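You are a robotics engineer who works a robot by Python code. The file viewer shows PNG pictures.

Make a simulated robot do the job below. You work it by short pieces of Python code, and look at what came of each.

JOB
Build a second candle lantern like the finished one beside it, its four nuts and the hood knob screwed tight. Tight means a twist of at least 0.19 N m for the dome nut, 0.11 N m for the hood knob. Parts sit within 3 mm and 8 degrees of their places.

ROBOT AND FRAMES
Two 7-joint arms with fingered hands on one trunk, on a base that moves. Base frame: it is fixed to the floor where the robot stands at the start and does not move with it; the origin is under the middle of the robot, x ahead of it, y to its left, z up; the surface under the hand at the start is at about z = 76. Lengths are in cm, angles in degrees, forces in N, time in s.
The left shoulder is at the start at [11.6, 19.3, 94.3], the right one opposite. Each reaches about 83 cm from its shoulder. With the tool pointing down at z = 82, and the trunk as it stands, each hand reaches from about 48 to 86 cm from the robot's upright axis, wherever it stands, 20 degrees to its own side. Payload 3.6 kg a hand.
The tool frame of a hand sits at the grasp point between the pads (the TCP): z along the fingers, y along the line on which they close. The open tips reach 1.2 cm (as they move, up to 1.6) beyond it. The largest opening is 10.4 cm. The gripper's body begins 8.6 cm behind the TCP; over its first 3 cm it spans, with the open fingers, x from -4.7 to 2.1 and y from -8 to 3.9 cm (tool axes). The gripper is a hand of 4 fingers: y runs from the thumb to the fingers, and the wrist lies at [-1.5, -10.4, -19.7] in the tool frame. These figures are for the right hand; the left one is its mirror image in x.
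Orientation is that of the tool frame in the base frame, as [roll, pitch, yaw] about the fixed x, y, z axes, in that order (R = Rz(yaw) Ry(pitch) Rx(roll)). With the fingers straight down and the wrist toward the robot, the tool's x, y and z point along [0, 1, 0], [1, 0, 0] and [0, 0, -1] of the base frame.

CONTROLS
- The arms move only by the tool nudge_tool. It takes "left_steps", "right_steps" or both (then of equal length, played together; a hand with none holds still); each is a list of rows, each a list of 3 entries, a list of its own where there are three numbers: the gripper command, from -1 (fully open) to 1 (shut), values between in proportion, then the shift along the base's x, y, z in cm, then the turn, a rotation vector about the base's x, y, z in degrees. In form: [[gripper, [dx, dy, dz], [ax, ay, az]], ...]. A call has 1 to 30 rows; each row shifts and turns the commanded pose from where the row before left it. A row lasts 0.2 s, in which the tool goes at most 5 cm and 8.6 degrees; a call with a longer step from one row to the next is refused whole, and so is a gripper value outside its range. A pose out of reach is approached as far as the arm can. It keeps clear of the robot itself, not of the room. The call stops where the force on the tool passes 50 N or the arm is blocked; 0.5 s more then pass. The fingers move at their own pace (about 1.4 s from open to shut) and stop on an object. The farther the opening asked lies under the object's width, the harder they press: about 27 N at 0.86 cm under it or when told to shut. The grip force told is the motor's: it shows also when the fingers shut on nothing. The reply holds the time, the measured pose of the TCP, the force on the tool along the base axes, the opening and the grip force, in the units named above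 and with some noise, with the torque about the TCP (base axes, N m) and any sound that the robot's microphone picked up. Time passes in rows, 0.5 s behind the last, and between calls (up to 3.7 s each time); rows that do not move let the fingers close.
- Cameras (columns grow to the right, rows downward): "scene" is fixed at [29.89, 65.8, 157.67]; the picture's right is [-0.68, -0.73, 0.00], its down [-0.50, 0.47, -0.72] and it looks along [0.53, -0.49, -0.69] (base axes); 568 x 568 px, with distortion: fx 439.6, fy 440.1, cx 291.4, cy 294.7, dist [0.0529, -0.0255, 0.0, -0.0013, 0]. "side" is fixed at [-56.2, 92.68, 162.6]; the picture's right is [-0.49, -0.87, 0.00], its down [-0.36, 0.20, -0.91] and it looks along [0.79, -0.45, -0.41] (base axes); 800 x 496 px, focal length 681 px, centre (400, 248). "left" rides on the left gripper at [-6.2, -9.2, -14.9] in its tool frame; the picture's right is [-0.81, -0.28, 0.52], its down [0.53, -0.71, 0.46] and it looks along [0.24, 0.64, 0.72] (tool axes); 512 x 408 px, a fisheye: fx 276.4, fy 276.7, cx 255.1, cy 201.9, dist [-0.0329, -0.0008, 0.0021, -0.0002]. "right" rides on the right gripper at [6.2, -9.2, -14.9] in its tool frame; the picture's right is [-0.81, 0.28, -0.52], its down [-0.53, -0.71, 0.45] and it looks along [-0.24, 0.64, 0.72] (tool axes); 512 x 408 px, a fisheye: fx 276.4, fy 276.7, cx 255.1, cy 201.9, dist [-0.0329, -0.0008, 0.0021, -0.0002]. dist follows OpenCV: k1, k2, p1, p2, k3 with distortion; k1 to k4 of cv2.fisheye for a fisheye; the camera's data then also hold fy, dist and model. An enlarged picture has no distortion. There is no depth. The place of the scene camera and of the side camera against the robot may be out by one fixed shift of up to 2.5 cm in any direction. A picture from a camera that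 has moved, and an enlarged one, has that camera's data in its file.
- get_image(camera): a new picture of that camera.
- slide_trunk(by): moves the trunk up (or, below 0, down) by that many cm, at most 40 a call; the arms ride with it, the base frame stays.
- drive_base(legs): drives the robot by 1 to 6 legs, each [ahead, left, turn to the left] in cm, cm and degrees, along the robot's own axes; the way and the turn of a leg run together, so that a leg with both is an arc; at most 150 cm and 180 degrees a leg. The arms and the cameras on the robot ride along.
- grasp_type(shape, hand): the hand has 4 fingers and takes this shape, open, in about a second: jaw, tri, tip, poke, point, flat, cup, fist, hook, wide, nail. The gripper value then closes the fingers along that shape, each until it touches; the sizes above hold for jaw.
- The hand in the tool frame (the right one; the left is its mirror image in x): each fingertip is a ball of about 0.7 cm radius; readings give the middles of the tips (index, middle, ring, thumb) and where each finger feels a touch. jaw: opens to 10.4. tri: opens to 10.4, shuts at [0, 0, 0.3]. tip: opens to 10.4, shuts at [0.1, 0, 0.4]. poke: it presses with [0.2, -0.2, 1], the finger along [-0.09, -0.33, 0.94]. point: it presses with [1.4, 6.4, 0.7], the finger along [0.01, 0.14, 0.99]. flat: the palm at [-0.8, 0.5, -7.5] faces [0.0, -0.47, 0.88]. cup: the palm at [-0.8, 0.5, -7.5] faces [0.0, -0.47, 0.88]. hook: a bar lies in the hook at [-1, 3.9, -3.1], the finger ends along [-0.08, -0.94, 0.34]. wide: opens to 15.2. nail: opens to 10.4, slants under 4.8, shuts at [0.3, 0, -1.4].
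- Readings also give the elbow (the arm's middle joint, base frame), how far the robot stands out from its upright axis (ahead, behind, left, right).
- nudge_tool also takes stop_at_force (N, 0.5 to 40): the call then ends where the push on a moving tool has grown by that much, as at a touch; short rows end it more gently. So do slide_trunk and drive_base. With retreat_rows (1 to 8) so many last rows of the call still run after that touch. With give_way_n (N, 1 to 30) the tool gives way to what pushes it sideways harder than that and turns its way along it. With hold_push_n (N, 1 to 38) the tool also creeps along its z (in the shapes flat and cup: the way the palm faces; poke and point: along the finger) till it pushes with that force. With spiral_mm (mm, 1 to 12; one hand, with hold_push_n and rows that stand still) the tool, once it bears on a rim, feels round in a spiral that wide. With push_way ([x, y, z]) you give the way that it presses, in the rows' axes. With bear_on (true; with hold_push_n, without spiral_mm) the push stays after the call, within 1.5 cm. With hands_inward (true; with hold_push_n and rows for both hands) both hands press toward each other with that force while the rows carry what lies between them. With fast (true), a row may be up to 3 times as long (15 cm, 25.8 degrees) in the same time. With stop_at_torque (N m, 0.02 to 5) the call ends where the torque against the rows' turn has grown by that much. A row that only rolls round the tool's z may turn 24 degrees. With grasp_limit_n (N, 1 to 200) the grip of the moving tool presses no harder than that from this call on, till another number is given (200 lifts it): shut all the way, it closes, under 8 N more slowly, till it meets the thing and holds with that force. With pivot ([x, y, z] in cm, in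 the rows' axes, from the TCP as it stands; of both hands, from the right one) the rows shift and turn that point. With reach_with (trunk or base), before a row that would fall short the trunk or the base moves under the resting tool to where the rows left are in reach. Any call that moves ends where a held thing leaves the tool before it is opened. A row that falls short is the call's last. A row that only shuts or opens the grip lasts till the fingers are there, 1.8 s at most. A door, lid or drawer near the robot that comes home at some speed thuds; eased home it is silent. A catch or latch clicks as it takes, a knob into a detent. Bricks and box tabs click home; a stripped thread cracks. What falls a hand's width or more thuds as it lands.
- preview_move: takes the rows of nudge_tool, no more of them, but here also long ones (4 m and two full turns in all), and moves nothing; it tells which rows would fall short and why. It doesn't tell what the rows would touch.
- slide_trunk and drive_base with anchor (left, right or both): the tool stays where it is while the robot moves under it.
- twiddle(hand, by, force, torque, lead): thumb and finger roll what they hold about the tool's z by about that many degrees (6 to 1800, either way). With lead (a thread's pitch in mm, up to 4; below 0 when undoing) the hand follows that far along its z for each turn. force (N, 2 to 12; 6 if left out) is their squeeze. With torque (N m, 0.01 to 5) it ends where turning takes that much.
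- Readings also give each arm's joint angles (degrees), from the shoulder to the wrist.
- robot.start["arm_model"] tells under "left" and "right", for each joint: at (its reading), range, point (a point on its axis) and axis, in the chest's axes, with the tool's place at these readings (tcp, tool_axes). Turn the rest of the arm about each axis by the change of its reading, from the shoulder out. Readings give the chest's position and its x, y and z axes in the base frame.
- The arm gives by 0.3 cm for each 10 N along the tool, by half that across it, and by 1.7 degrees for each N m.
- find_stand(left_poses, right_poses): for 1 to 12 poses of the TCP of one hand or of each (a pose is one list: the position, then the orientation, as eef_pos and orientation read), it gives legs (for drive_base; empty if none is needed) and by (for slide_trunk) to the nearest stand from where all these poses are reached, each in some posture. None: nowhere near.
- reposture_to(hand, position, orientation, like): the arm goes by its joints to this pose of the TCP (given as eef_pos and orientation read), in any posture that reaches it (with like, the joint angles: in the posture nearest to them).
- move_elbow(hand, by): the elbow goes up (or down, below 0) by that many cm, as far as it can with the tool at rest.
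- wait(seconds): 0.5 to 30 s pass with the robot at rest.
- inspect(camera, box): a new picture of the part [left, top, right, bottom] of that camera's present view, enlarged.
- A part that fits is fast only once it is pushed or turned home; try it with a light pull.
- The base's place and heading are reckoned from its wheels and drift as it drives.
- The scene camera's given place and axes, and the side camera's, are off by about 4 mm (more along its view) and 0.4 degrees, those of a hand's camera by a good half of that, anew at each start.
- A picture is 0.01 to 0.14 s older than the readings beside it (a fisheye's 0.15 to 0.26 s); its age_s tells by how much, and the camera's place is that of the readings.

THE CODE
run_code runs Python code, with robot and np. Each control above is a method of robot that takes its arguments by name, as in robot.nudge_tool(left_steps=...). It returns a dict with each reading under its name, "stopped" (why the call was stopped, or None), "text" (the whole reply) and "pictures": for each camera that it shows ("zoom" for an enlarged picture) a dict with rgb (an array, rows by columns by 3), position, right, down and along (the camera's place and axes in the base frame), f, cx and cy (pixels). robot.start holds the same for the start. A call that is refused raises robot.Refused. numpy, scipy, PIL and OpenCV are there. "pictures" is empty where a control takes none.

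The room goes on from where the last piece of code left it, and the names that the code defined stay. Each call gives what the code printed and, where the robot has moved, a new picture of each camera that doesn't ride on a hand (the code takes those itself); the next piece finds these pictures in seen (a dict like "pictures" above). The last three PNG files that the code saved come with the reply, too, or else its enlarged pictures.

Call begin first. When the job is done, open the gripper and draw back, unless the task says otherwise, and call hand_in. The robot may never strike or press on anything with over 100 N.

Request:
begin()

```text
The code runs in /workdir/runs/start0.
time_s: 0.0
left_eef_pos: [41.59, 29.61, 107.05]
left_orientation: [-180.0, 0.1, 90.0]
left_contact_force: [-0.2, -0.2, 0.3]
left_moment: [-0.02, 0.0, -0.03]
left_gripper_width: 10.37
left_finger_force: 0.1
left_shape: jaw
left_fingertips: [[-0.62, 5.73, 0.27], [1.09, 5.86, 0.41], [2.84, 5.97, -0.02], [-0.03, -5.97, 0.23]]
left_joint angles: [169.3, 67.0, -64.4, 108.7, 99.8, -115.2, 44.0]
left_elbow: [22.42, 47.08, 104.33]
right_eef_pos: [50.07, -10.94, 109.66]
right_orientation: [180.0, 0.0, 90.0]
right_contact_force: [0.1, 0.5, 0.3]
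right_moment: [0.01, 0.02, 0.01]
right_gripper_width: 10.39
right_finger_force: 0.0
right_shape: jaw
right_fingertips: [[0.64, 5.81, 0.35], [-1.12, 5.84, 0.39], [-2.82, 5.91, -0.01], [-0.01, -5.88, 0.19]]
right_joint angles: [163.2, 31.9, -62.4, 93.5, -92.9, 115.2, -120.1]
right_elbow: [34.16, -33.74, 110.02]
trunk travel left (down, up): [-17.4, 36.2]
robot x, y, heading: [-0.08, 0.05, -0.1]
stands out: [57.7, 29.8, 54.2, 41.2]
chest position: [10.12, 0.02, 95.49]
chest axes: [[0.7554, 0.0, -0.6552], [0.0, 1.0, 0.0], [0.6552, 0.0, 0.7554]]
at 0 s; pictures: scene, side
```

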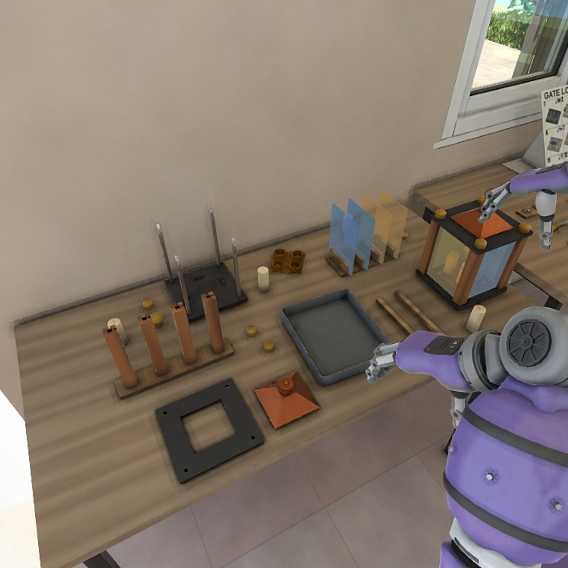

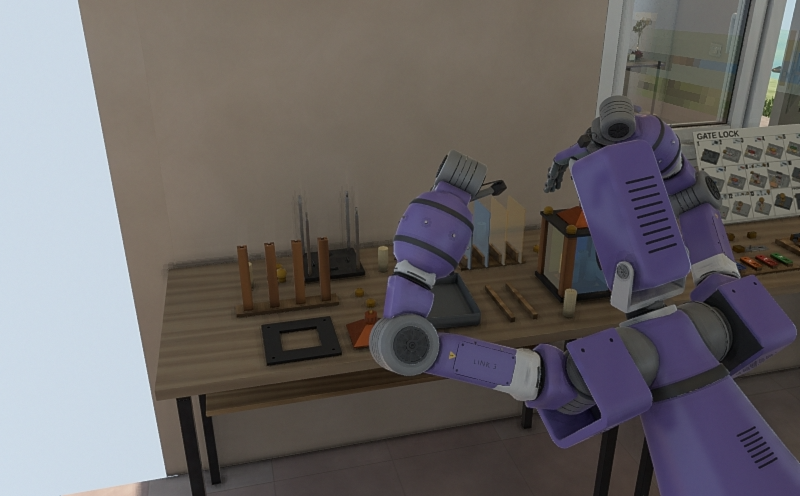

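```python
from PIL import Image
print(robot.start.keys())
print(robot.start['arm_model'])
for k,v in robot.start['pictures'].items():
    print(k,{a:b for a,b in v.items() if a!='rgb'})
def zoom(cam,box,name):
    r=robot.inspect(camera=cam,box=box)
    p=r['pictures']['zoom']
    Image.fromarray(p['rgb']).save(name)
    print(name,p['rgb'].shape,{a:b for a,b in p.items() if a!='rgb'})
    return p
z1=zoom('scene',[400,180,550,330],'a.png')
z2=zoom('scene',[90,190,290,390],'b.png')
z3=zoom('scene',[260,170,440,350],'c.png')
```

```text
dict_keys(['stopped', 'text', 'time_s', 'left_eef_pos', 'left_orientation', 'left_contact_force', 'left_moment', 'left_gripper_width', 'left_finger_force', 'left_shape', 'left_fingertips', 'left_joint angles', 'left_elbow', 'right_eef_pos', 'right_orientation', 'right_contact_force', 'right_moment', 'right_gripper_width', 'right_finger_force', 'right_shape', 'right_fingertips', 'right_joint angles', 'right_elbow', 'trunk travel left (down, up)', 'robot x, y, heading', 'stands out', 'chest position', 'chest axes', 'pictures', 'arm_model'])
{'left': {'at': [169.3, 67.05, -64.38, 108.73, 99.81, -115.17, 44.02], 'range': [[-66.0, 170.0], [-23.0, 147.0], [-147.0, 147.0], [2.0, 144.0], [-164.0, 164.0], [-115.0, 115.0], [-172.0, 172.0]], 'point': [[2.0, 12.46, 0.0], [2.0, 19.26, 0.0], [2.68, 27.88, 3.59], [3.47, 46.97, 14.57], [0.84, 43.39, 23.15], [-4.64, 31.07, 37.36], [0.74, 31.07, 36.21]], 'axis': [[0.0, -1.0, 0.0], [-0.9826, 0.0, 0.1857], [-0.0724, -0.9208, -0.3832], [0.9599, -0.1686, 0.2238], [0.2796, 0.6287, -0.7257], [-0.1454, -0.7194, -0.6793], [-0.9778, 0.0, 0.2093]], 'slides': [False, False, False, False, False, False, False], 'tcp': [16.18, 29.57, 29.3], 'tool_axes': [[0.0, 1.0, -0.0003], [0.7556, 0.0002, 0.655], [0.655, -0.0002, -0.7556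]]}, 'right': {'at': [163.15, 31.9, -62.43, 93.47, -92.94, 115.16, -120.11], 'range': [[-66.0, 170.0], [-23.0, 147.0], [-147.0, 147.0], [2.0, 144.0], [-164.0, 164.0], [-115.0, 115.0], [-172.0, 172.0]], 'point': [[2.0, -12.46, 0.0], [2.0, -19.26, 0.0], [4.3, -24.21, 7.61], [8.78, -33.55, 27.05], [6.48, -27.74, 34.42], [0.18, -12.4, 44.85], [5.56, -12.4, 43.7]], 'axis': [[0.0, -1.0, 0.0], [0.9571, 0.0, -0.2898], [0.2461, -0.5284, 0.8126], [-0.9193, -0.3929, 0.0229], [-0.3215, 0.7832, 0.5322], [-0.1796, 0.5014, -0.8464], [0.9782, -0.0002, -0.2077]], 'slides': [False, False, False, False, False, False, False], 'tcp': [21.01, -10.91, 36.82], 'tool_axes': [[0.0001, 1.0, -0.0003], [0.7546, 0.0001, 0.6562], [0.6562, -0.0003, -0.7546]]}}
scene {'position': array([ 29.89,  65.8 , 157.67]), 'right': array([-0.6837, -0.7298,  0.    ]), 'down': array([-0.504 ,  0.4722, -0.7232]), 'along': array([ 0.5278, -0.4944, -0.6906]), 'f': 439.6, 'cx': 291.4, 'cy': 294.7, 'fy': 440.1, 'dist': array([ 0.0529, -0.0255,  0.    , -0.0013,  0.    ]), 'model': 'radial', 'age_s': 0.04}
right {'position': array([ 40.82,  -4.75, 124.58]), 'right': array([ 0.2751, -0.8103,  0.5174]), 'down': array([-0.7126, -0.5331, -0.4561]), 'along': array([ 0.6454, -0.2433, -0.724 ]), 'f': 276.4, 'cx': 255.1, 'cy': 201.9, 'fy': 276.7, 'dist': array([-0.0329, -0.0008,  0.0021, -0.0002]), 'model': 'fisheye', 'age_s': 0.202}
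left {'position': array([ 32.26,  23.52, 121.92]), 'right': array([-0.2749, -0.8101, -0.518 ]), 'down': array([-0.7136,  0.5329, -0.4548]), 'along': array([ 0.6445,  0.2445, -0.7245]), 'f': 276.4, 'cx': 255.1, 'cy': 201.9, 'fy': 276.7, 'dist': array([-0.0329, -0.0008,  0.0021, -0.0002]), 'model': 'fisheye', 'age_s': 0.202}
side {'position': array([-56.2 ,  92.68, 162.6 ]), 'right': array([-0.4913, -0.871 ,  0.    ]), 'down': array([-0.3594,  0.2027, -0.9109]), 'along': array([ 0.7934, -0.4475, -0.4126]), 'f': 681.4, 'cx': 400.0, 'cy': 248.0, 'age_s': 0.044}
a.png (568, 568, 3) {'position': array([ 29.89,  65.8 , 157.67]), 'right': array([-0.6837, -0.7298,  0.    ]), 'down': array([-0.504 ,  0.4722, -0.7232]), 'along': array([ 0.5278, -0.4944, -0.6906]), 'f': 1674.8, 'cx': -408.3, 'cy': 434.0, 'age_s': 0.04}
b.png (568, 568, 3) {'position': array([ 29.89,  65.8 , 157.67]), 'right': array([-0.6837, -0.7298,  0.    ]), 'down': array([-0.504 ,  0.4722, -0.7232]), 'along': array([ 0.5278, -0.4944, -0.6906]), 'f': 1253.3, 'cx': 569.7, 'cy': 297.1, 'age_s': 0.04}
c.png (568, 568, 3) {'position': array([ 29.89,  65.8 , 157.67]), 'right': array([-0.6837, -0.7298,  0.    ]), 'down': array([-0.504 ,  0.4722, -0.7232]), 'along': array([ 0.5278, -0.4944, -0.6906]), 'f': 1392.4, 'cx': 99.3, 'cy': 392.9, 'age_s': 0.04}
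at 0 s; pictures: a.png, b.png, c.png
```

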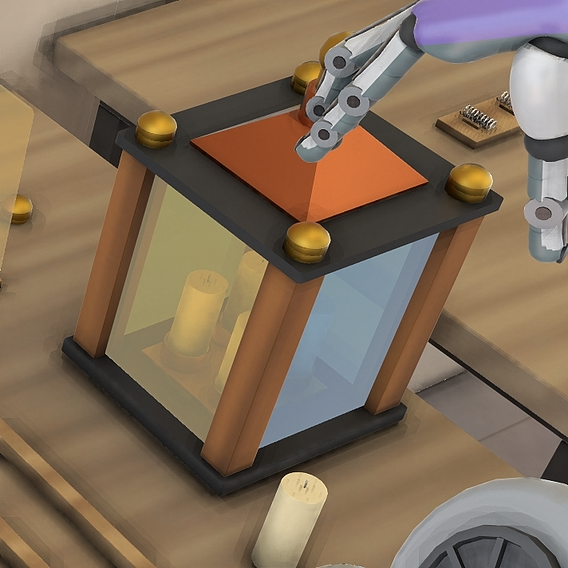

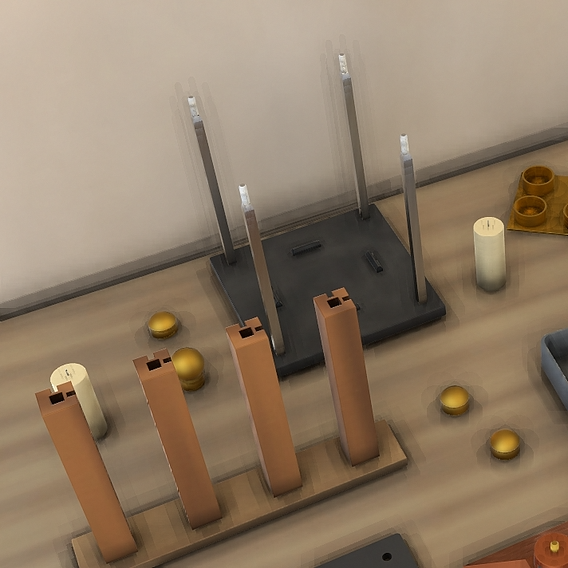

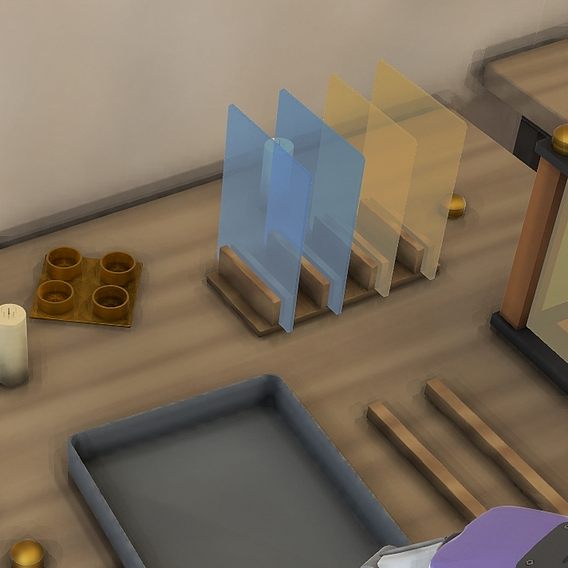

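```python
def img(cam,name=None):
    r=robot.get_image(camera=cam)
    p=r['pictures'][cam]
    if name: Image.fromarray(p['rgb']).save(name)
    return p
pl=img('left','a.png'); pr=img('right','b.png')
z4=zoom('scene',[140,340,340,500],'c.png')
```

```text
c.png (568, 568, 3) {'position': array([ 29.89,  65.8 , 157.67]), 'right': array([-0.6837, -0.7298,  0.    ]), 'down': array([-0.504 ,  0.4722, -0.7232]), 'along': array([ 0.5278, -0.4944, -0.6906]), 'f': 1255.9, 'cx': 429.1, 'cy': -70.2, 'age_s': 0.04}
at 0 s; pictures: a.png, b.png, c.png
```

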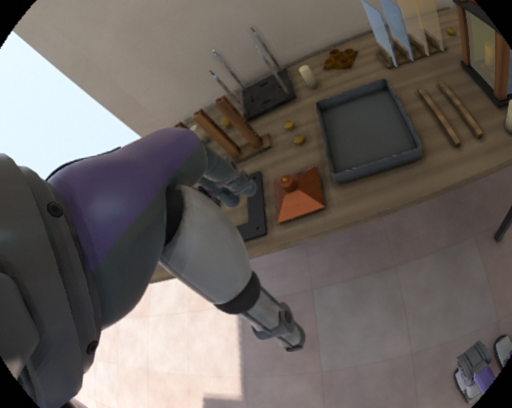

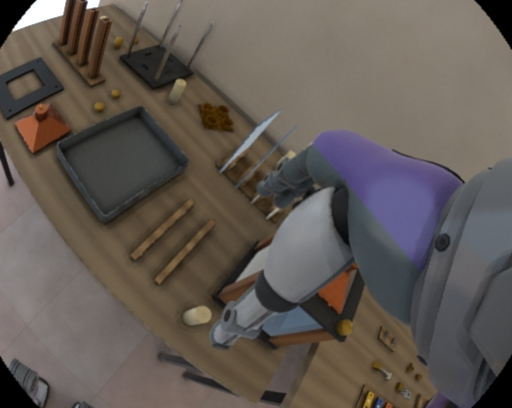

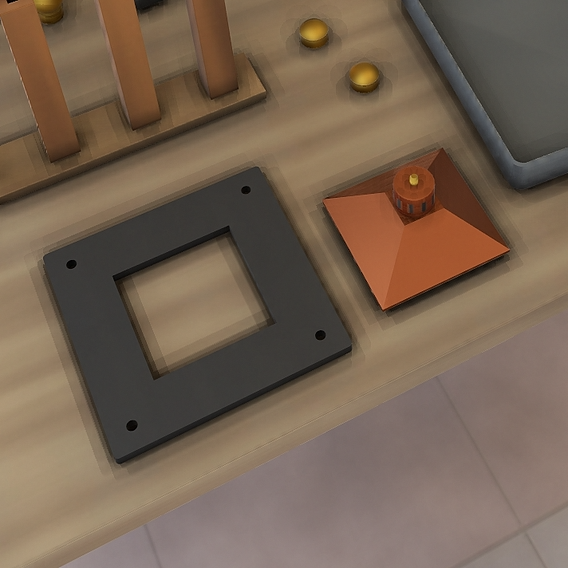

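```python
import cv2
from scipy.spatial.transform import Rotation as Rot
np.set_printoptions(precision=2,suppress=True,linewidth=160)
def ray(p,u,v):
    fx=p['f']; fy=p.get('fy',fx)
    K=np.array([[fx,0,p['cx']],[0,fy,p['cy']],[0,0,1.]])
    pt=np.array([[[u,v]]],float)
    m=p.get('model')
    if m=='fisheye': x,y=cv2.fisheye.undistortPoints(pt,K,np.array(p['dist'],float))[0,0]
    elif m=='radial': x,y=cv2.undistortPoints(pt,K,np.array(p['dist'],float))[0,0]
    else: x,y=(u-p['cx'])/fx,(v-p['cy'])/fy
    d=x*np.array(p['right'])+y*np.array(p['down'])+np.array(p['along'])
    return np.array(p['position'],float),d/np.linalg.norm(d)
def onz(p,u,v,z):
    o,d=ray(p,u,v); return o+d*(z-o[2])/d[2]
def proj(p,P):
    P=np.atleast_2d(np.array(P,float))-p['position']
    c=np.stack([P@p['right'],P@p['down'],P@p['along']],1)
    fx=p['f']; fy=p.get('fy',fx)
    K=np.array([[fx,0,p['cx']],[0,fy,p['cy']],[0,0,1.]])
    m=p.get('model')
    if m=='fisheye':
        return cv2.fisheye.projectPoints(c[:,None,:],np.zeros(3),np.zeros(3),K,np.array(p['dist'],float))[0][:,0]
    D=np.array(p['dist'],float) if m=='radial' else np.zeros(5)
    return cv2.projectPoints(c[:,None,:],np.zeros(3),np.zeros(3),K,D)[0][:,0]
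def tri(obs):
    A=np.zeros((3,3));b=np.zeros(3);R=[]
    for p,u,v in obs:
        o,d=ray(p,u,v);M=np.eye(3)-np.outer(d,d);A+=M;b+=M@o;R.append((o,M))
    X=np.linalg.solve(A,b)
    return X,[round(float(np.linalg.norm(M@(X-o))),2) for o,M in R]
def zoom(cam,box,name=None):
    r=robot.inspect(camera=cam,box=box)
    p=r['pictures']['zoom']
    if name: Image.fromarray(p['rgb']).save(name)
    return p
for n,(p,u,v) in dict(fr1=(z4,43,256),fr2=(z4,259,167),fr3=(z4,352,345),fr4=(z4,118,459),hood=(z4,413,180),nut1=(z4,314,33),nut2=(z4,364,77)).items():
    print(n,onz(p,u,v,76.8))
for n,(p,u,v) in dict(b1=(z2,210,256),b2=(z2,376,204),b3=(z2,445,310),b4=(z2,280,368),nut3=(z2,162,325),knob=(z2,187,372)).items():
    print(n,onz(p,u,v,77.0))
for n,(p,u,v) in dict(l1=(z1,62,345),l2=(z1,222,487),l3=(z1,405,410),cand=(z1,280,560),nut4=(z1,18,210)).items():
    print(n,onz(p,u,v,77.0))
s1=zoom('side',[220,170,400,380],'a.png')
s2=zoom('side',[450,170,630,330],'b.png')
s3=zoom('scene',[90,280,180,370],'c.png')
```

```text
fr1 [85.78 52.23 76.8 ]
fr2 [81.24 35.85 76.8 ]
fr3 [64.96 40.27 76.8 ]
fr4 [69.28 56.48 76.8 ]
hood [72.15 27.92 76.8 ]
nut1 [89.09 23.89 76.8 ]
nut2 [82.47 23.95 76.8 ]
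b1 [119.47  29.46  77.  ]
b2 [114.87  13.02  77.  ]
b3 [98.15 17.62 77.  ]
b4 [102.38  32.83  77.  ]
nut3 [114.25  37.66  77.  ]
knob [107.55  39.05  77.  ]
l1 [ 74.74 -23.81  77.  ]
l2 [ 58.67 -19.46  77.  ]
l3 [ 53.97 -35.66  77.  ]
cand [ 52.51 -16.36  77.  ]
nut4 [ 87.1  -35.17  77.  ]
at 0 s; pictures: a.png, b.png, c.png
```

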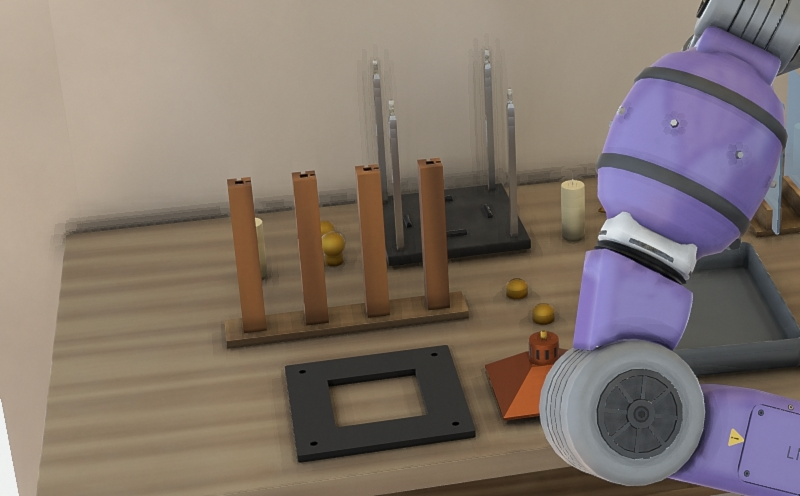

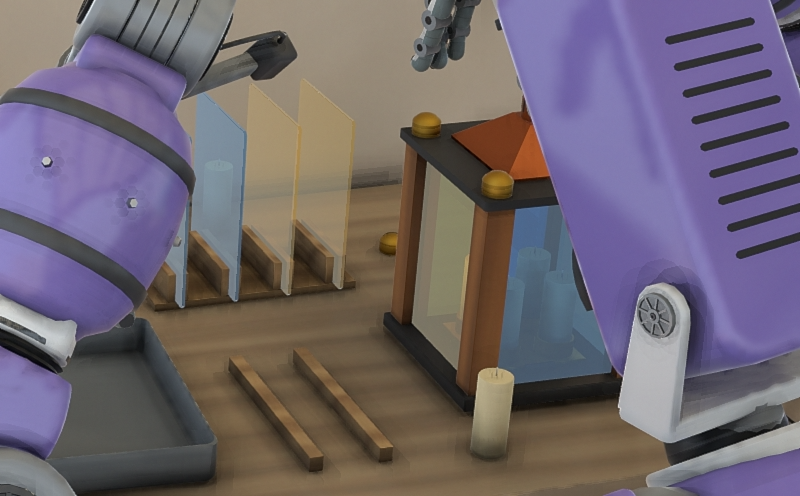

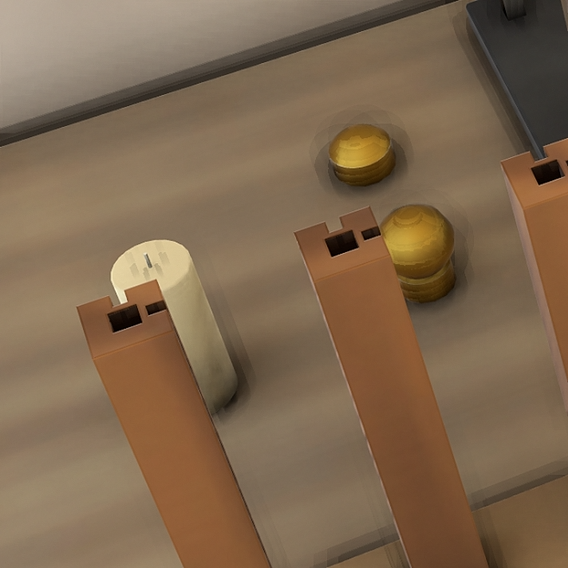

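```python
S0=robot.start['pictures']['scene']; D0=robot.start['pictures']['side']
for n,(u,v) in dict(back_left=(14,322),front_a=(43,567),front_b=(300,437),front_c=(430,382),back_r=(408,196)).items():
    print('scene',n,onz(S0,u,v,76))
for n,(u,v) in dict(back_left=(167,267),front_left=(155,388),front_b=(380,368),).items():
    print('side',n,onz(D0,u,v,76))
# triangulate some points
print('rod FL',tri([(z2,243,186),(s1,392,101)]))
print('rod BL',tri([(z2,192,97),(s1,376,61)]))
print('rod BR',tri([(z2,342,55),(s1,488,51)]))
print('rod FR',tri([(z2,404,135),(s1,510,90)]))
print('hood',tri([(z4,414,177),(s1,543,332)]))
print('frame holes',tri([(z4,71,264),(s1,302,371)]),tri([(z4,245,190),(s1,434,354)]),tri([(z4,320,335),(s1,459,423)]),tri([(z4,132,426),(s1,314,443)]))
print('posts',tri([(z2,57,398),(s1,239,182)]),tri([(z2,154,363),(s1,305,174)]),tri([(z2,246,332),(s1,369,168)]),tri([(z2,335,301),(s1,430,161)]))
print('model nut',tri([(z1,156,122),(s2,427,120)]),tri([(z1,308,236),(s2,498,179)]))
for pos in ([115,27,113],[115,27,97],[102,20,113],[108,23,80]):
    print(pos, robot.find_stand(left_poses=[[pos,[180,0,75]]]).get('text'))
    print(pos, robot.find_stand(right_poses=[[pos,[180,0,75]]]).get('text'))
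s=zoom('side',[140,330,460,496],'a.png')
s=zoom('side',[480,300,800,496],'b.png')
s=zoom('scene',[380,380,568,568],'c.png')
```

```text
scene back_left [132.21  64.27  76.  ]
scene front_a [73.36 79.72 76.  ]
scene front_b [61.05 34.24 76.  ]
scene front_c [50.87  4.03 76.  ]
scene back_r [100.83 -56.48  76.  ]
side back_left [131.9   64.21  76.  ]
side front_left [73.21 79.3  76.  ]
side front_b [56.32 34.31 76.  ]
rod FL (array([103.53,  31.51,  96.19]), [0.32, 0.32])
rod BL (array([117.11,  28.  ,  96.05]), [0.3, 0.3])
rod BR (array([114.09,  14.55,  95.83]), [0.33, 0.33])
rod FR (array([100.61,  18.05,  95.92]), [0.24, 0.24])
hood (array([68.96, 30.34, 83.11]), [0.29, 0.29])
frame holes (array([83.44, 50.83, 77.17]), [0.34, 0.34]) (array([80.04, 37.66, 77.05]), [0.37, 0.37]) (array([66.85, 40.96, 76.98]), [0.51, 0.51]) (array([70.19, 54.32, 77.21]), [0.35, 0.35])
posts (array([94.62, 52.18, 94.34]), [0.29, 0.29]) (array([92.96, 45.72, 94.44]), [0.36, 0.36]) (array([91.36, 39.3 , 94.3 ]), [0.4, 0.4]) (array([89.61, 32.97, 94.4 ]), [0.28, 0.28])
model nut (array([ 73.04, -25.8 ,  96.55]), [0.3, 0.3]) (array([ 59.69, -21.69,  96.69]), [0.34, 0.34])
Traceback (most recent call last):
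  File "code4", line 17, in <module>
    print(pos, robot.find_stand(left_poses=[[pos,[180,0,75]]]).get('text'))
               ~~~~~~~~~~~~~~~~^^^^^^^^^^^^^^^^^^^^^^^^^^^^^^^
Refused: a pose must be a list of 6 entries
at 0 s; pictures: none, as the robot has not moved
```

```python
for pos in ([117,28,114],[117,28,97],[101,18,114],[108,23,80]):
    print(pos, robot.find_stand(left_poses=[pos+[180,0,75]]).get('text'))
    print(pos, robot.find_stand(right_poses=[pos+[180,0,75]]).get('text'))
s=zoom('side',[140,330,460,496],'a.png')
s=zoom('side',[480,300,800,496],'b.png')
s=zoom('scene',[380,380,568,568],'c.png')
```

```text
[117, 28, 114] legs: [[52.5, 7.5, 0.0], [0.0, 0.0, -15.0]]
by: 20.0
[117, 28, 114] legs: [[60.0, 30.0, 0.0]]
by: 20.0
[117, 28, 97] legs: [[52.5, 22.5, 0.0]]
by: 10.0
[117, 28, 97] legs: [[52.5, 45.0, 0.0]]
by: 0.0
[101, 18, 114] legs: [[45.0, 0.0, 0.0]]
by: 10.0
[101, 18, 114] legs: [[45.0, 30.0, 0.0]]
by: 10.0
[108, 23, 80] legs: [[45.0, 15.0, 0.0]]
by: 0.0
[108, 23, 80] legs: [[45.0, 22.5, 0.0]]
by: 0.0
at 0 s; pictures: scene, side, a.png, b.png, c.png
```

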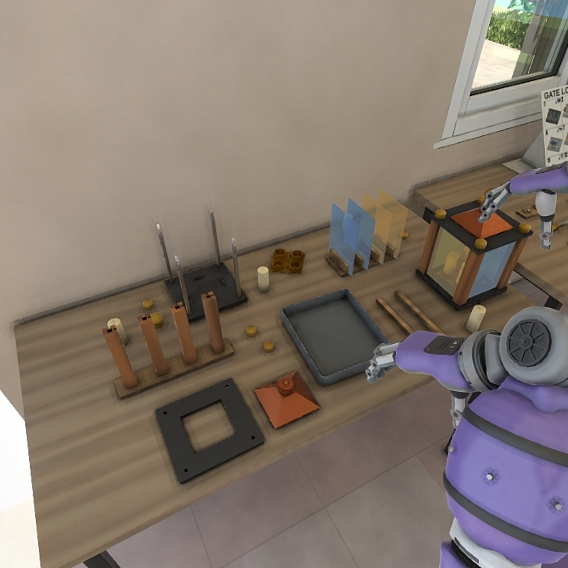

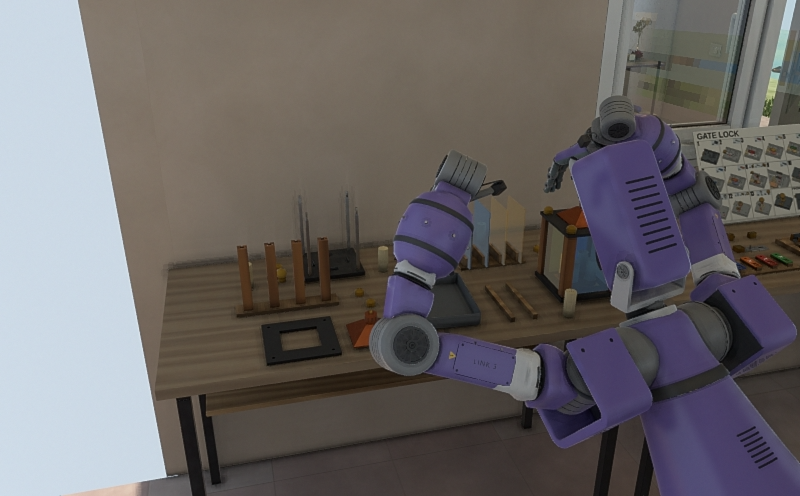

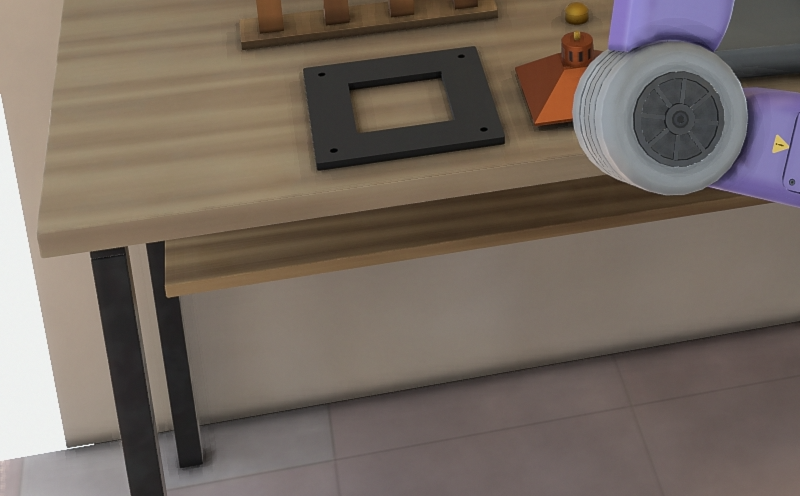

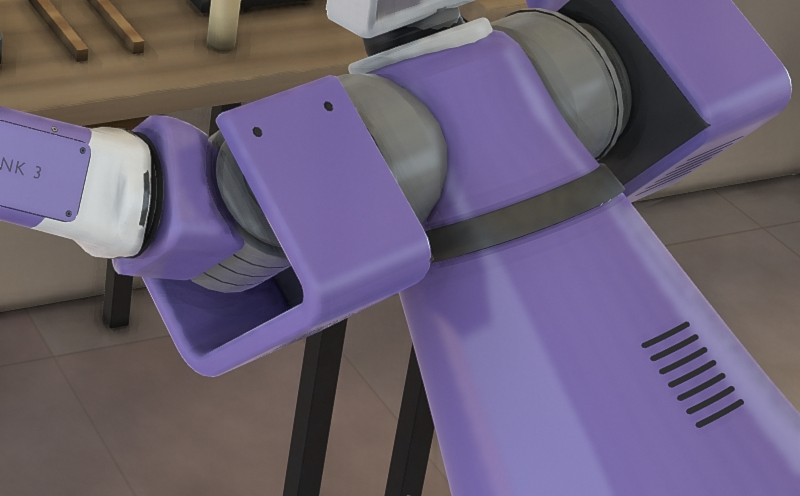

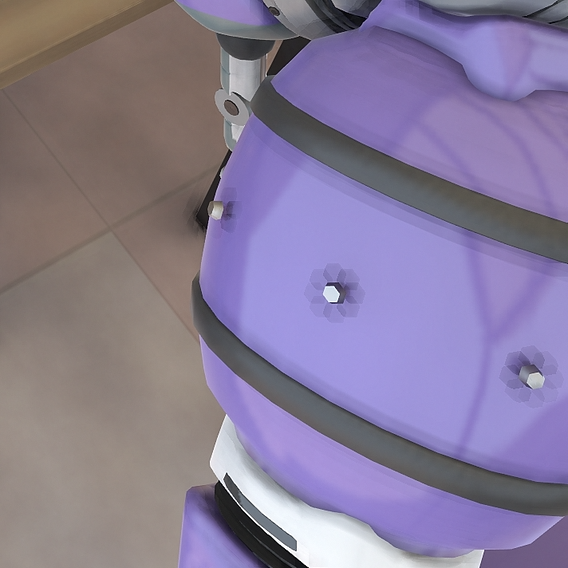

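```python
def show(r,h=('left','right')):
    if isinstance(h,str): h=(h,)
    s='t=%.0f stop=%s'%(r['time_s'],r['stopped'])
    for a in h:
        s+='\n %s pos %s ori %s F %s M %s w %s f %s j %s'%(a,r[a+'_eef_pos'],r[a+'_orientation'],r[a+'_contact_force'],r[a+'_moment'],r[a+'_gripper_width'],r[a+'_finger_force'],r[a+'_joint angles'])
    print(s)
chest=[(0,robot.start['chest position'],robot.start['chest axes'])]
for i in range(3):
    r=robot.slide_trunk(by=10)
    show(r); print(r['chest position'],r['chest axes'],r['trunk travel left (down, up)'],r['stands out'])
    chest.append((10*(i+1),r['chest position'],r['chest axes']))
print(r['text'])
```

```text
t=2 stop=None
 left pos [41.56, 29.61, 117.08] ori [-179.9, 0.1, 90.0] F [-0.5, 0.3, 0.1] M [0.04, 0.03, 0.0] w 10.37 f 0.1 j [157.6, 64.4, -59.7, 105.9, 95.3, -115.5, 42.2]
 right pos [50.05, -10.93, 119.5] ori [-179.9, 0.1, 90.0] F [0.5, 0.2, -0.9] M [0.0, -0.03, 0.01] w 10.39 f 0.0 j [155.3, 29.8, -61.2, 89.1, -97.4, 115.0, -124.0]
[7.53, -0.13, 105.49] [[0.8127, 0.0, -0.5826], [0.0, 1.0, 0.0], [0.5826, 0.0, 0.8127]] [-27.4, 26.2] [57.7, 28.9, 53.7, 40.3]
t=4 stop=None
 left pos [41.57, 29.6, 127.03] ori [-179.9, 0.2, 89.9] F [0.5, 0.5, -0.1] M [-0.02, -0.02, 0.02] w 10.37 f 0.1 j [151.4, 62.0, -59.4, 102.3, 93.0, -115.4, 40.2]
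 right pos [50.1, -10.84, 129.57] ori [179.8, -0.3, 89.8] F [0.2, -0.2, 0.6] M [-0.02, 0.0, -0.01] w 10.39 f 0.1 j [150.7, 28.7, -62.6, 84.7, -98.6, 113.2, -127.0]
[5.94, 0.04, 114.69] [[0.863, 0.0, -0.5052], [0.0, 1.0, 0.0], [0.5052, 0.0, 0.863]] [-37.4, 16.2] [57.7, 26.7, 53.0, 39.7]
t=5 stop=None
 left pos [41.74, 29.55, 136.94] ori [-179.8, 0.3, 89.9] F [0.9, 0.0, 0.0] M [-0.03, 0.01, -0.02] w 10.37 f 0.1 j [134.1, 59.1, -54.3, 99.5, 87.4, -115.3, 37.9]
 right pos [50.2, -10.95, 139.56] ori [179.9, -0.2, 89.9] F [0.0, 0.1, 0.9] M [0.01, -0.01, 0.0] w 10.39 f 0.1 j [140.5, 28.0, -67.0, 80.5, -99.3, 108.5, -130.2]
[2.84, -0.09, 125.39] [[0.9393, 0.0, -0.3432], [0.0, 1.0, -0.0001], [0.3432, 0.0, 0.9393]] [-47.4, 6.2] [57.8, 26.0, 52.3, 39.2]
time_s: 5.4
left_eef_pos: [41.74, 29.55, 136.94]
left_orientation: [-179.8, 0.3, 89.9]
left_contact_force: [0.9, 0.0, 0.0]
left_moment: [-0.03, 0.01, -0.02]
left_gripper_width: 10.37
left_finger_force: 0.1
left_shape: jaw
left_fingertips: [[-0.62, 5.73, 0.27], [1.09, 5.86, 0.41], [2.84, 5.97, -0.02], [-0.03, -5.97, 0.23]]
left_joint angles: [134.1, 59.1, -54.3, 99.5, 87.4, -115.3, 37.9]
left_elbow: [20.55, 44.87, 133.54]
right_eef_pos: [50.2, -10.95, 139.56]
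right_orientation: [179.9, -0.2, 89.9]
right_contact_force: [0.0, 0.1, 0.9]
right_moment: [0.01, -0.01, 0.0]
right_gripper_width: 10.39
right_finger_force: 0.1
right_shape: jaw
right_fingertips: [[0.64, 5.81, 0.35], [-1.12, 5.84, 0.39], [-2.82, 5.91, -0.01], [-0.01, -5.88, 0.19]]
right_joint angles: [140.5, 28.0, -67.0, 80.5, -99.3, 108.5, -130.2]
right_elbow: [28.95, -31.64, 140.47]
trunk travel left (down, up): [-47.4, 6.2]
robot x, y, heading: [-0.07, 0.05, -0.1]
stands out: [57.8, 26.0, 52.3, 39.2]
chest position: [2.84, -0.09, 125.39]
chest axes: [[0.9393, 0.0, -0.3432], [0.0, 1.0, -0.0001], [0.3432, 0.0, 0.9393]]
at 5 s; pictures: scene, side
```

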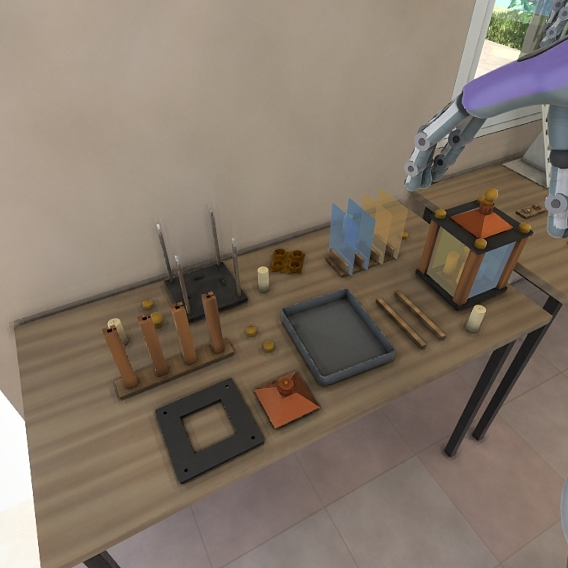

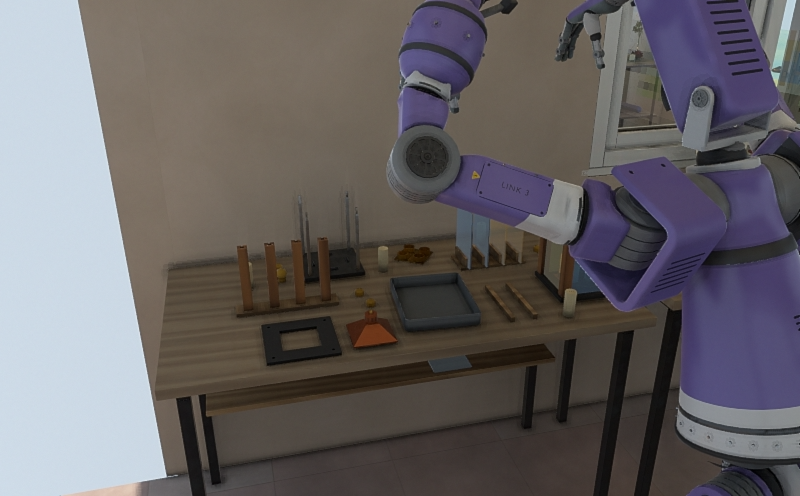

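```python
S1=seen['scene']; D1=seen['side']
s=zoom('side',[380,310,540,410],'a.png')
m1=zoom('scene',[410,180,540,310],'b.png')
m2=zoom('scene',[425,225,515,315],'c.png')
```

```text
at 5 s; pictures: a.png, b.png, c.png
```

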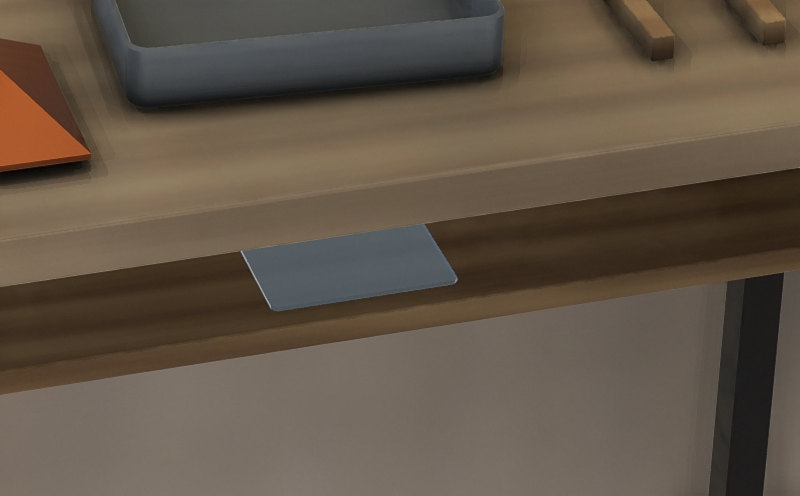

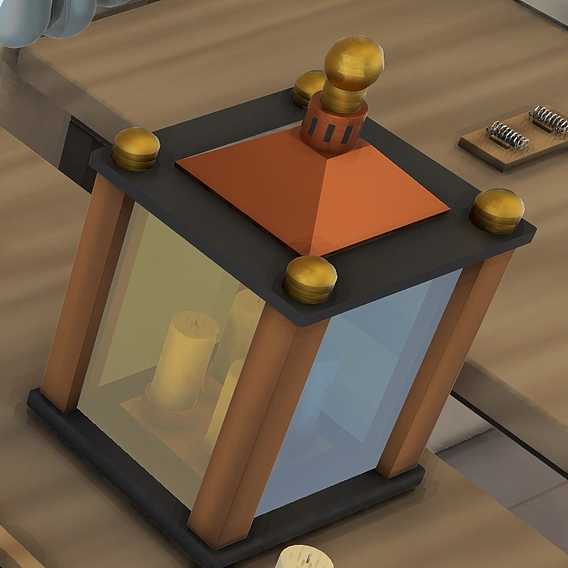

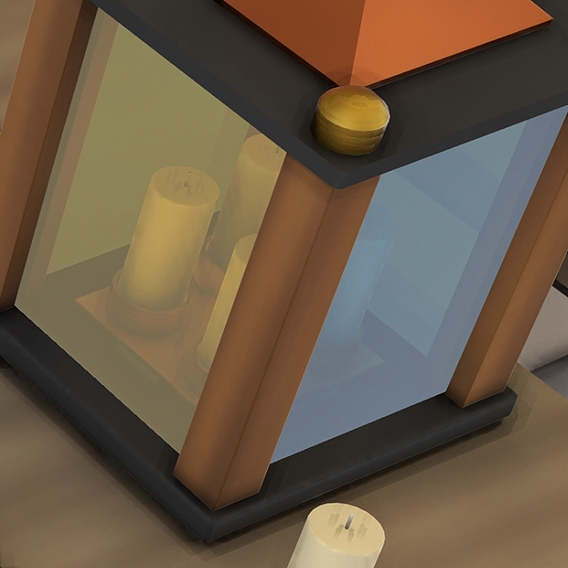

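```python
TH=np.radians(-14.5)
RT=Rot.from_euler('z',TH).as_matrix()   # table axes in base frame
def toT(P): return np.asarray(P,float)@RT
def toB(P): return np.asarray(P,float)@RT.T
AM=robot.start['arm_model']
def fk(h,q):
    m=AM[h]; R=np.eye(3); t=np.zeros(3); pts=[]
    for i in range(7):
        ax=np.array(m['axis'][i]); ax=ax/np.linalg.norm(ax); p=np.array(m['point'][i])
        pts.append(R@p+t)
        Ri=Rot.from_rotvec(ax*np.radians(q[i]-m['at'][i])).as_matrix()
        t=t+R@(p-Ri@p); R=R@Ri
    return R@np.array(m['tcp'])+t, R@np.array(m['tool_axes']).T, np.array(pts)
def eul(o): return Rot.from_euler('xyz',o,degrees=True).as_matrix()
for h in ('left','right'):
    p,R,pts=fk(h,r[h+'_joint angles']); C=np.array(r['chest axes']).T
    print(C@p+r['chest position'], r[h+'_eef_pos'], C@pts[3]+r['chest position'], r[h+'_elbow'])
pl=img('left','a.png'); pr=img('right','b.png')
s=zoom('side',[380,0,620,150],'c.png')
```

```text
[ 41.52  29.51 137.04] [41.74, 29.55, 136.94] [ 20.52  44.73 133.61] [20.55, 44.87, 133.54]
[ 50.08 -10.98 139.47] [50.2, -10.95, 139.56] [ 28.98 -31.62 140.28] [28.95, -31.64, 140.47]
at 5 s; pictures: a.png, b.png, c.png
```

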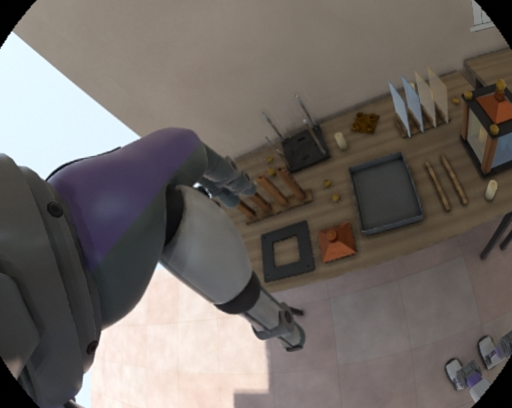

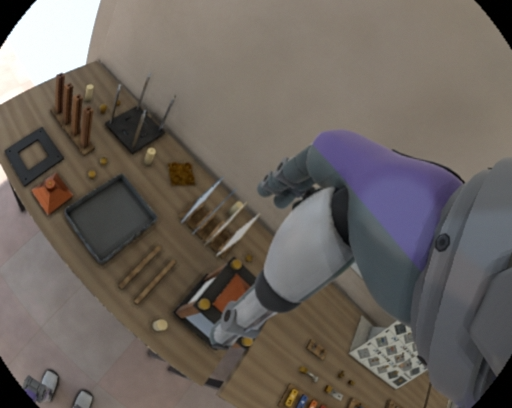

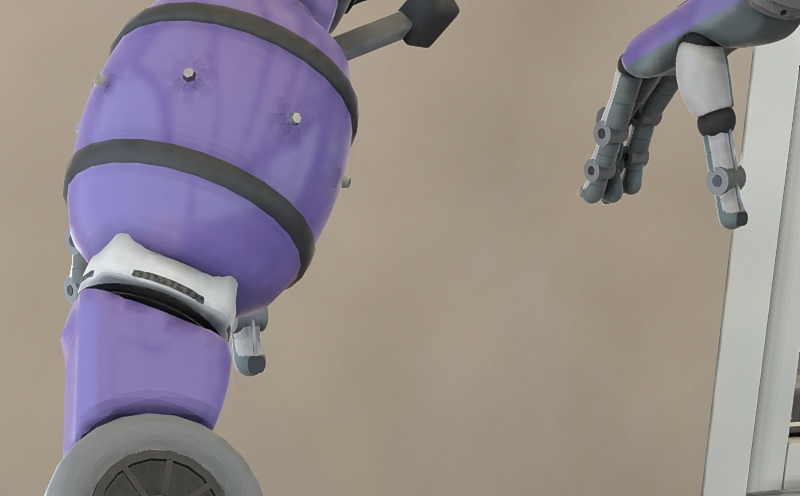

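```python
h1=zoom('scene',[245,225,335,315],'a.png')
h2=zoom('side',[370,225,460,281],'b.png')
h3=zoom('scene',[315,185,415,285],'c.png')
```

```text
at 5 s; pictures: a.png, b.png, c.png
```

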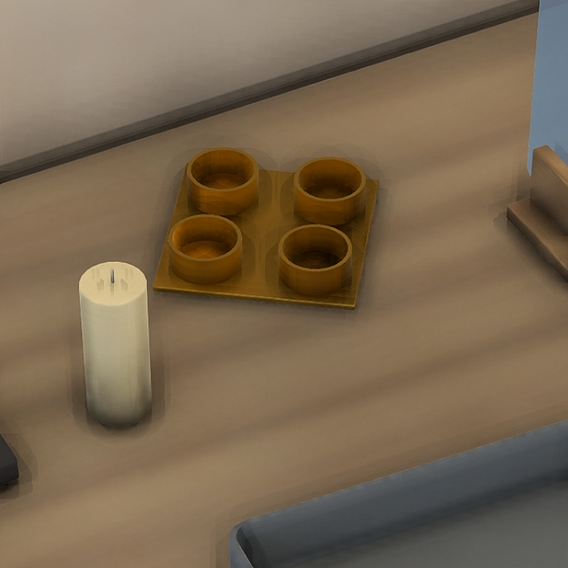

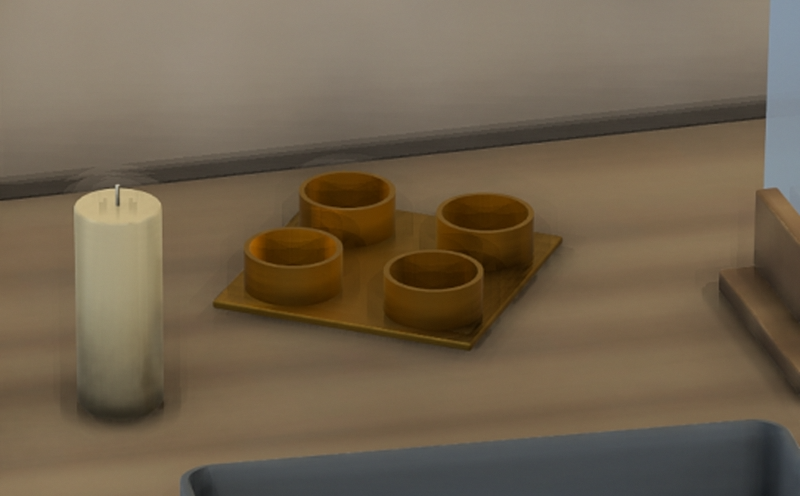

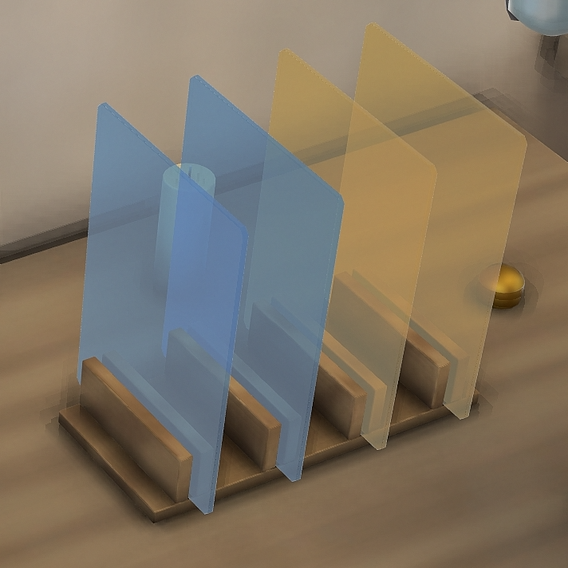

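```python
def T3(obs):
    X,e=tri(obs); return toT(X),e
print('holder corners',T3([(h1,154,288),(h2,214,303)]),T3([(h1,356,305),(h2,471,345)]),T3([(h1,379,180),(h2,562,237)]))
print('cups',T3([(h1,205,236),(h2,293,246)]),T3([(h1,315,247),(h2,433,270)]),T3([(h1,330,178),(h2,485,211)]),T3([(h1,223,168),(h2,347,189)]))
print('candle top',T3([(h1,113,283),(h2,118,206)]))
print('candle2',toT(onz(h3,189,180,82.4)),'candle3',toT(onz(s3,151,266,82.4)),'candle4',toT(onz(m2,347,530,82.4)))
print('pane3 top',T3([(h3,282,46),(s2,250,82)]),T3([(h3,437,166),(s2,298,124)]),'pane4',T3([(h3,369,21),(s2,303,76)]),T3([(h3,527,139),(s2,353,119)]))
print('pane4 bottom',T3([(h3,467,420),(s2,343,290)]))
print('pane1,2',[toT(onz(h3,u,v,93.3)) for u,v in [(101,100),(249,230),(193,73),(345,199)]])
print('table',[toT(onz(S1,u,v,76)) for u,v in [(14,322),(43,567),(551,317),(408,196)]])
print('nuts',[toT(onz(p,u,v,77.2)) for p,u,v in [(z4,314,31),(z4,364,75),(s3,362,148),(h3,504,280)]],'knob',T3([(s3,417,240),(s1,333,243)]))
for n,P in dict(FL=[103.53,31.51,96.19],BL=[117.11,28.,96.05],BR=[114.09,14.55,95.83],FR=[100.61,18.05,95.92]).items(): print(n,toT(P))
print('wall/floor',toT(onz(D1,275,463,0)),toT(onz(D1,520,425,0)))
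print('torso',toT(tri([(D1,740,440),(robot.start['pictures']['side'],790,470)])[0]) if False else '')
for u,v in [(680,420),(690,492),(700,310)]:
    o,d=ray(D1,u,v); print(o+d*(0-o[1])/d[1], o+d*(8-o[1])/d[1])
```

```text
holder corners (array([99.21, 30.67, 76.14]), [0.33, 0.33]) (array([93.79, 23.29, 76.19]), [0.3, 0.3]) (array([101.16,  17.84,  76.15]), [0.33, 0.33])
cups (array([99.75, 27.78, 77.65]), [0.32, 0.32]) (array([96.7 , 23.77, 77.65]), [0.32, 0.32]) (array([100.73,  20.75,  77.67]), [0.33, 0.33]) (array([103.79,  24.76,  77.64]), [0.32, 0.32])
candle top (array([93.06, 35.39, 82.96]), [0.32, 0.32])
candle2 [103.4    1.88  82.4 ] candle3 [93.19 73.76 82.4 ] candle4 [55.8 -3.6 82.4]
pane3 top (array([97.62,  1.29, 93.62]), [0.28, 0.28]) (array([84.95,  1.83, 94.17]), [0.26, 0.26]) pane4 (array([97.58, -4.02, 93.64]), [0.39, 0.39]) (array([84.93, -3.45, 94.07]), [0.33, 0.33])
pane4 bottom (array([85.54, -4.1 , 76.67]), [0.34, 0.34])
pane1,2 [array([97.88, 11.8 , 93.3 ]), array([85.66, 11.79, 93.3 ]), array([97.79,  6.59, 93.3 ]), array([85.58,  6.58, 93.3 ])]
table [array([111.91,  95.33,  76.  ]), array([51.06, 95.55, 76.  ]), array([ 48.99, -23.4 ,  76.  ]), array([111.76, -29.43,  76.  ])]
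nuts [array([80.14, 45.46, 77.2 ]), array([73.74, 43.88, 77.2 ]), array([101.3 ,  64.89,  77.2 ]), array([ 93.46, -12.51,  77.2 ])] knob (array([93.5 , 64.19, 78.79]), [0.34, 0.34])
FL [92.34 56.43 96.19]
BL [106.37  56.43  96.05]
BR [106.81  42.65  95.83]
FR [92.89 42.67 95.92]
wall/floor [108.59  70.13   0.  ] [105.53 -18.81   0.  ]
torso 
[ 5.34  0.   83.65] [ 0.02  8.   90.46]
[ 0.43  0.   70.77] [-4.46  8.   78.7 ]
[  5.9    0.   106.08] [  0.54   8.   110.96]
at 5 s; pictures: none, as the robot has not moved
```

```python
r=robot.grasp_type(shape='tip',hand='left'); print(r['left_fingertips'],r['left_gripper_width'])
r=robot.grasp_type(shape='nail',hand='right'); print(r['right_fingertips'],r['right_gripper_width'])
Z=[0,0,0]
for g in (0.0,0.25,0.5,0.75,1.0,0.5):
    r=robot.nudge_tool(left_steps=[[g,Z,Z]],right_steps=[[g,Z,Z]])
    print(g,r['left_gripper_width'],r['left_fingertips'],'|',r['right_gripper_width'],r['right_fingertips'])
pl=img('left','a.png'); pr=img('right','b.png')
s=zoom('side',[480,0,640,100],'c.png')
```

```text
[[0.07, 5.8, 0.31], [0.95, -0.34, -4.17], [2.51, -0.67, -5.17], [-0.03, -5.97, 0.23]] 9.79
[[0.09, 5.8, 0.19], [-0.92, -0.33, -4.34], [-2.53, -0.81, -5.16], [-0.01, -5.88, 0.19]] 9.77
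0.0 5.07 [[0.07, 3.19, 0.41], [0.93, -0.44, -4.7], [2.54, -0.75, -5.46], [-0.03, -3.27, 0.29]] | 5.23 [[-0.04, 3.22, -1.04], [-0.85, -0.39, -4.83], [-2.49, -0.75, -5.47], [0.02, -3.33, -1.2]]
0.25 3.66 [[0.03, 2.71, 0.49], [0.93, -0.44, -4.7], [2.45, -0.77, -5.62], [0.02, -2.76, 0.34]] | 3.99 [[0.17, 2.66, -1.37], [-0.87, -0.4, -4.71], [-2.49, -0.75, -5.47], [0.09, -2.76, -1.5]]
0.5 2.45 [[-0.02, 1.96, 0.4], [0.93, -0.44, -4.7], [2.49, -0.73, -5.5], [0.01, -2.14, 0.32]] | 2.56 [[0.21, 2.09, -1.32], [-0.87, -0.4, -4.71], [-2.49, -0.75, -5.47], [0.17, -2.06, -1.5]]
0.75 1.06 [[-0.13, 1.22, 0.44], [0.89, -0.39, -4.81], [2.47, -0.67, -5.57], [-0.06, -1.34, 0.22]] | 1.23 [[0.3, 1.34, -1.38], [-0.91, -0.41, -4.83], [-2.47, -0.68, -5.56], [0.32, -1.59, -1.44]]
1.0 0.0 [[-0.19, 0.23, 0.5], [0.97, -0.33, -4.74], [2.47, -0.67, -5.57], [0.28, -0.83, 0.45]] | 0.01 [[0.45, 0.26, -1.37], [-0.74, -0.16, -5.88], [-2.48, -0.33, -6.53], [0.16, -0.56, -1.52]]
0.5 2.63 [[-0.02, 2.03, 0.4], [0.97, -0.33, -4.74], [2.47, -0.67, -5.57], [-0.02, -2.11, 0.31]] | 2.56 [[0.26, 1.94, -1.35], [-0.76, -0.36, -4.66], [-2.54, -0.8, -5.44], [0.25, -2.08, -1.54]]
at 19 s; pictures: scene, side, a.png, b.png, c.png
```

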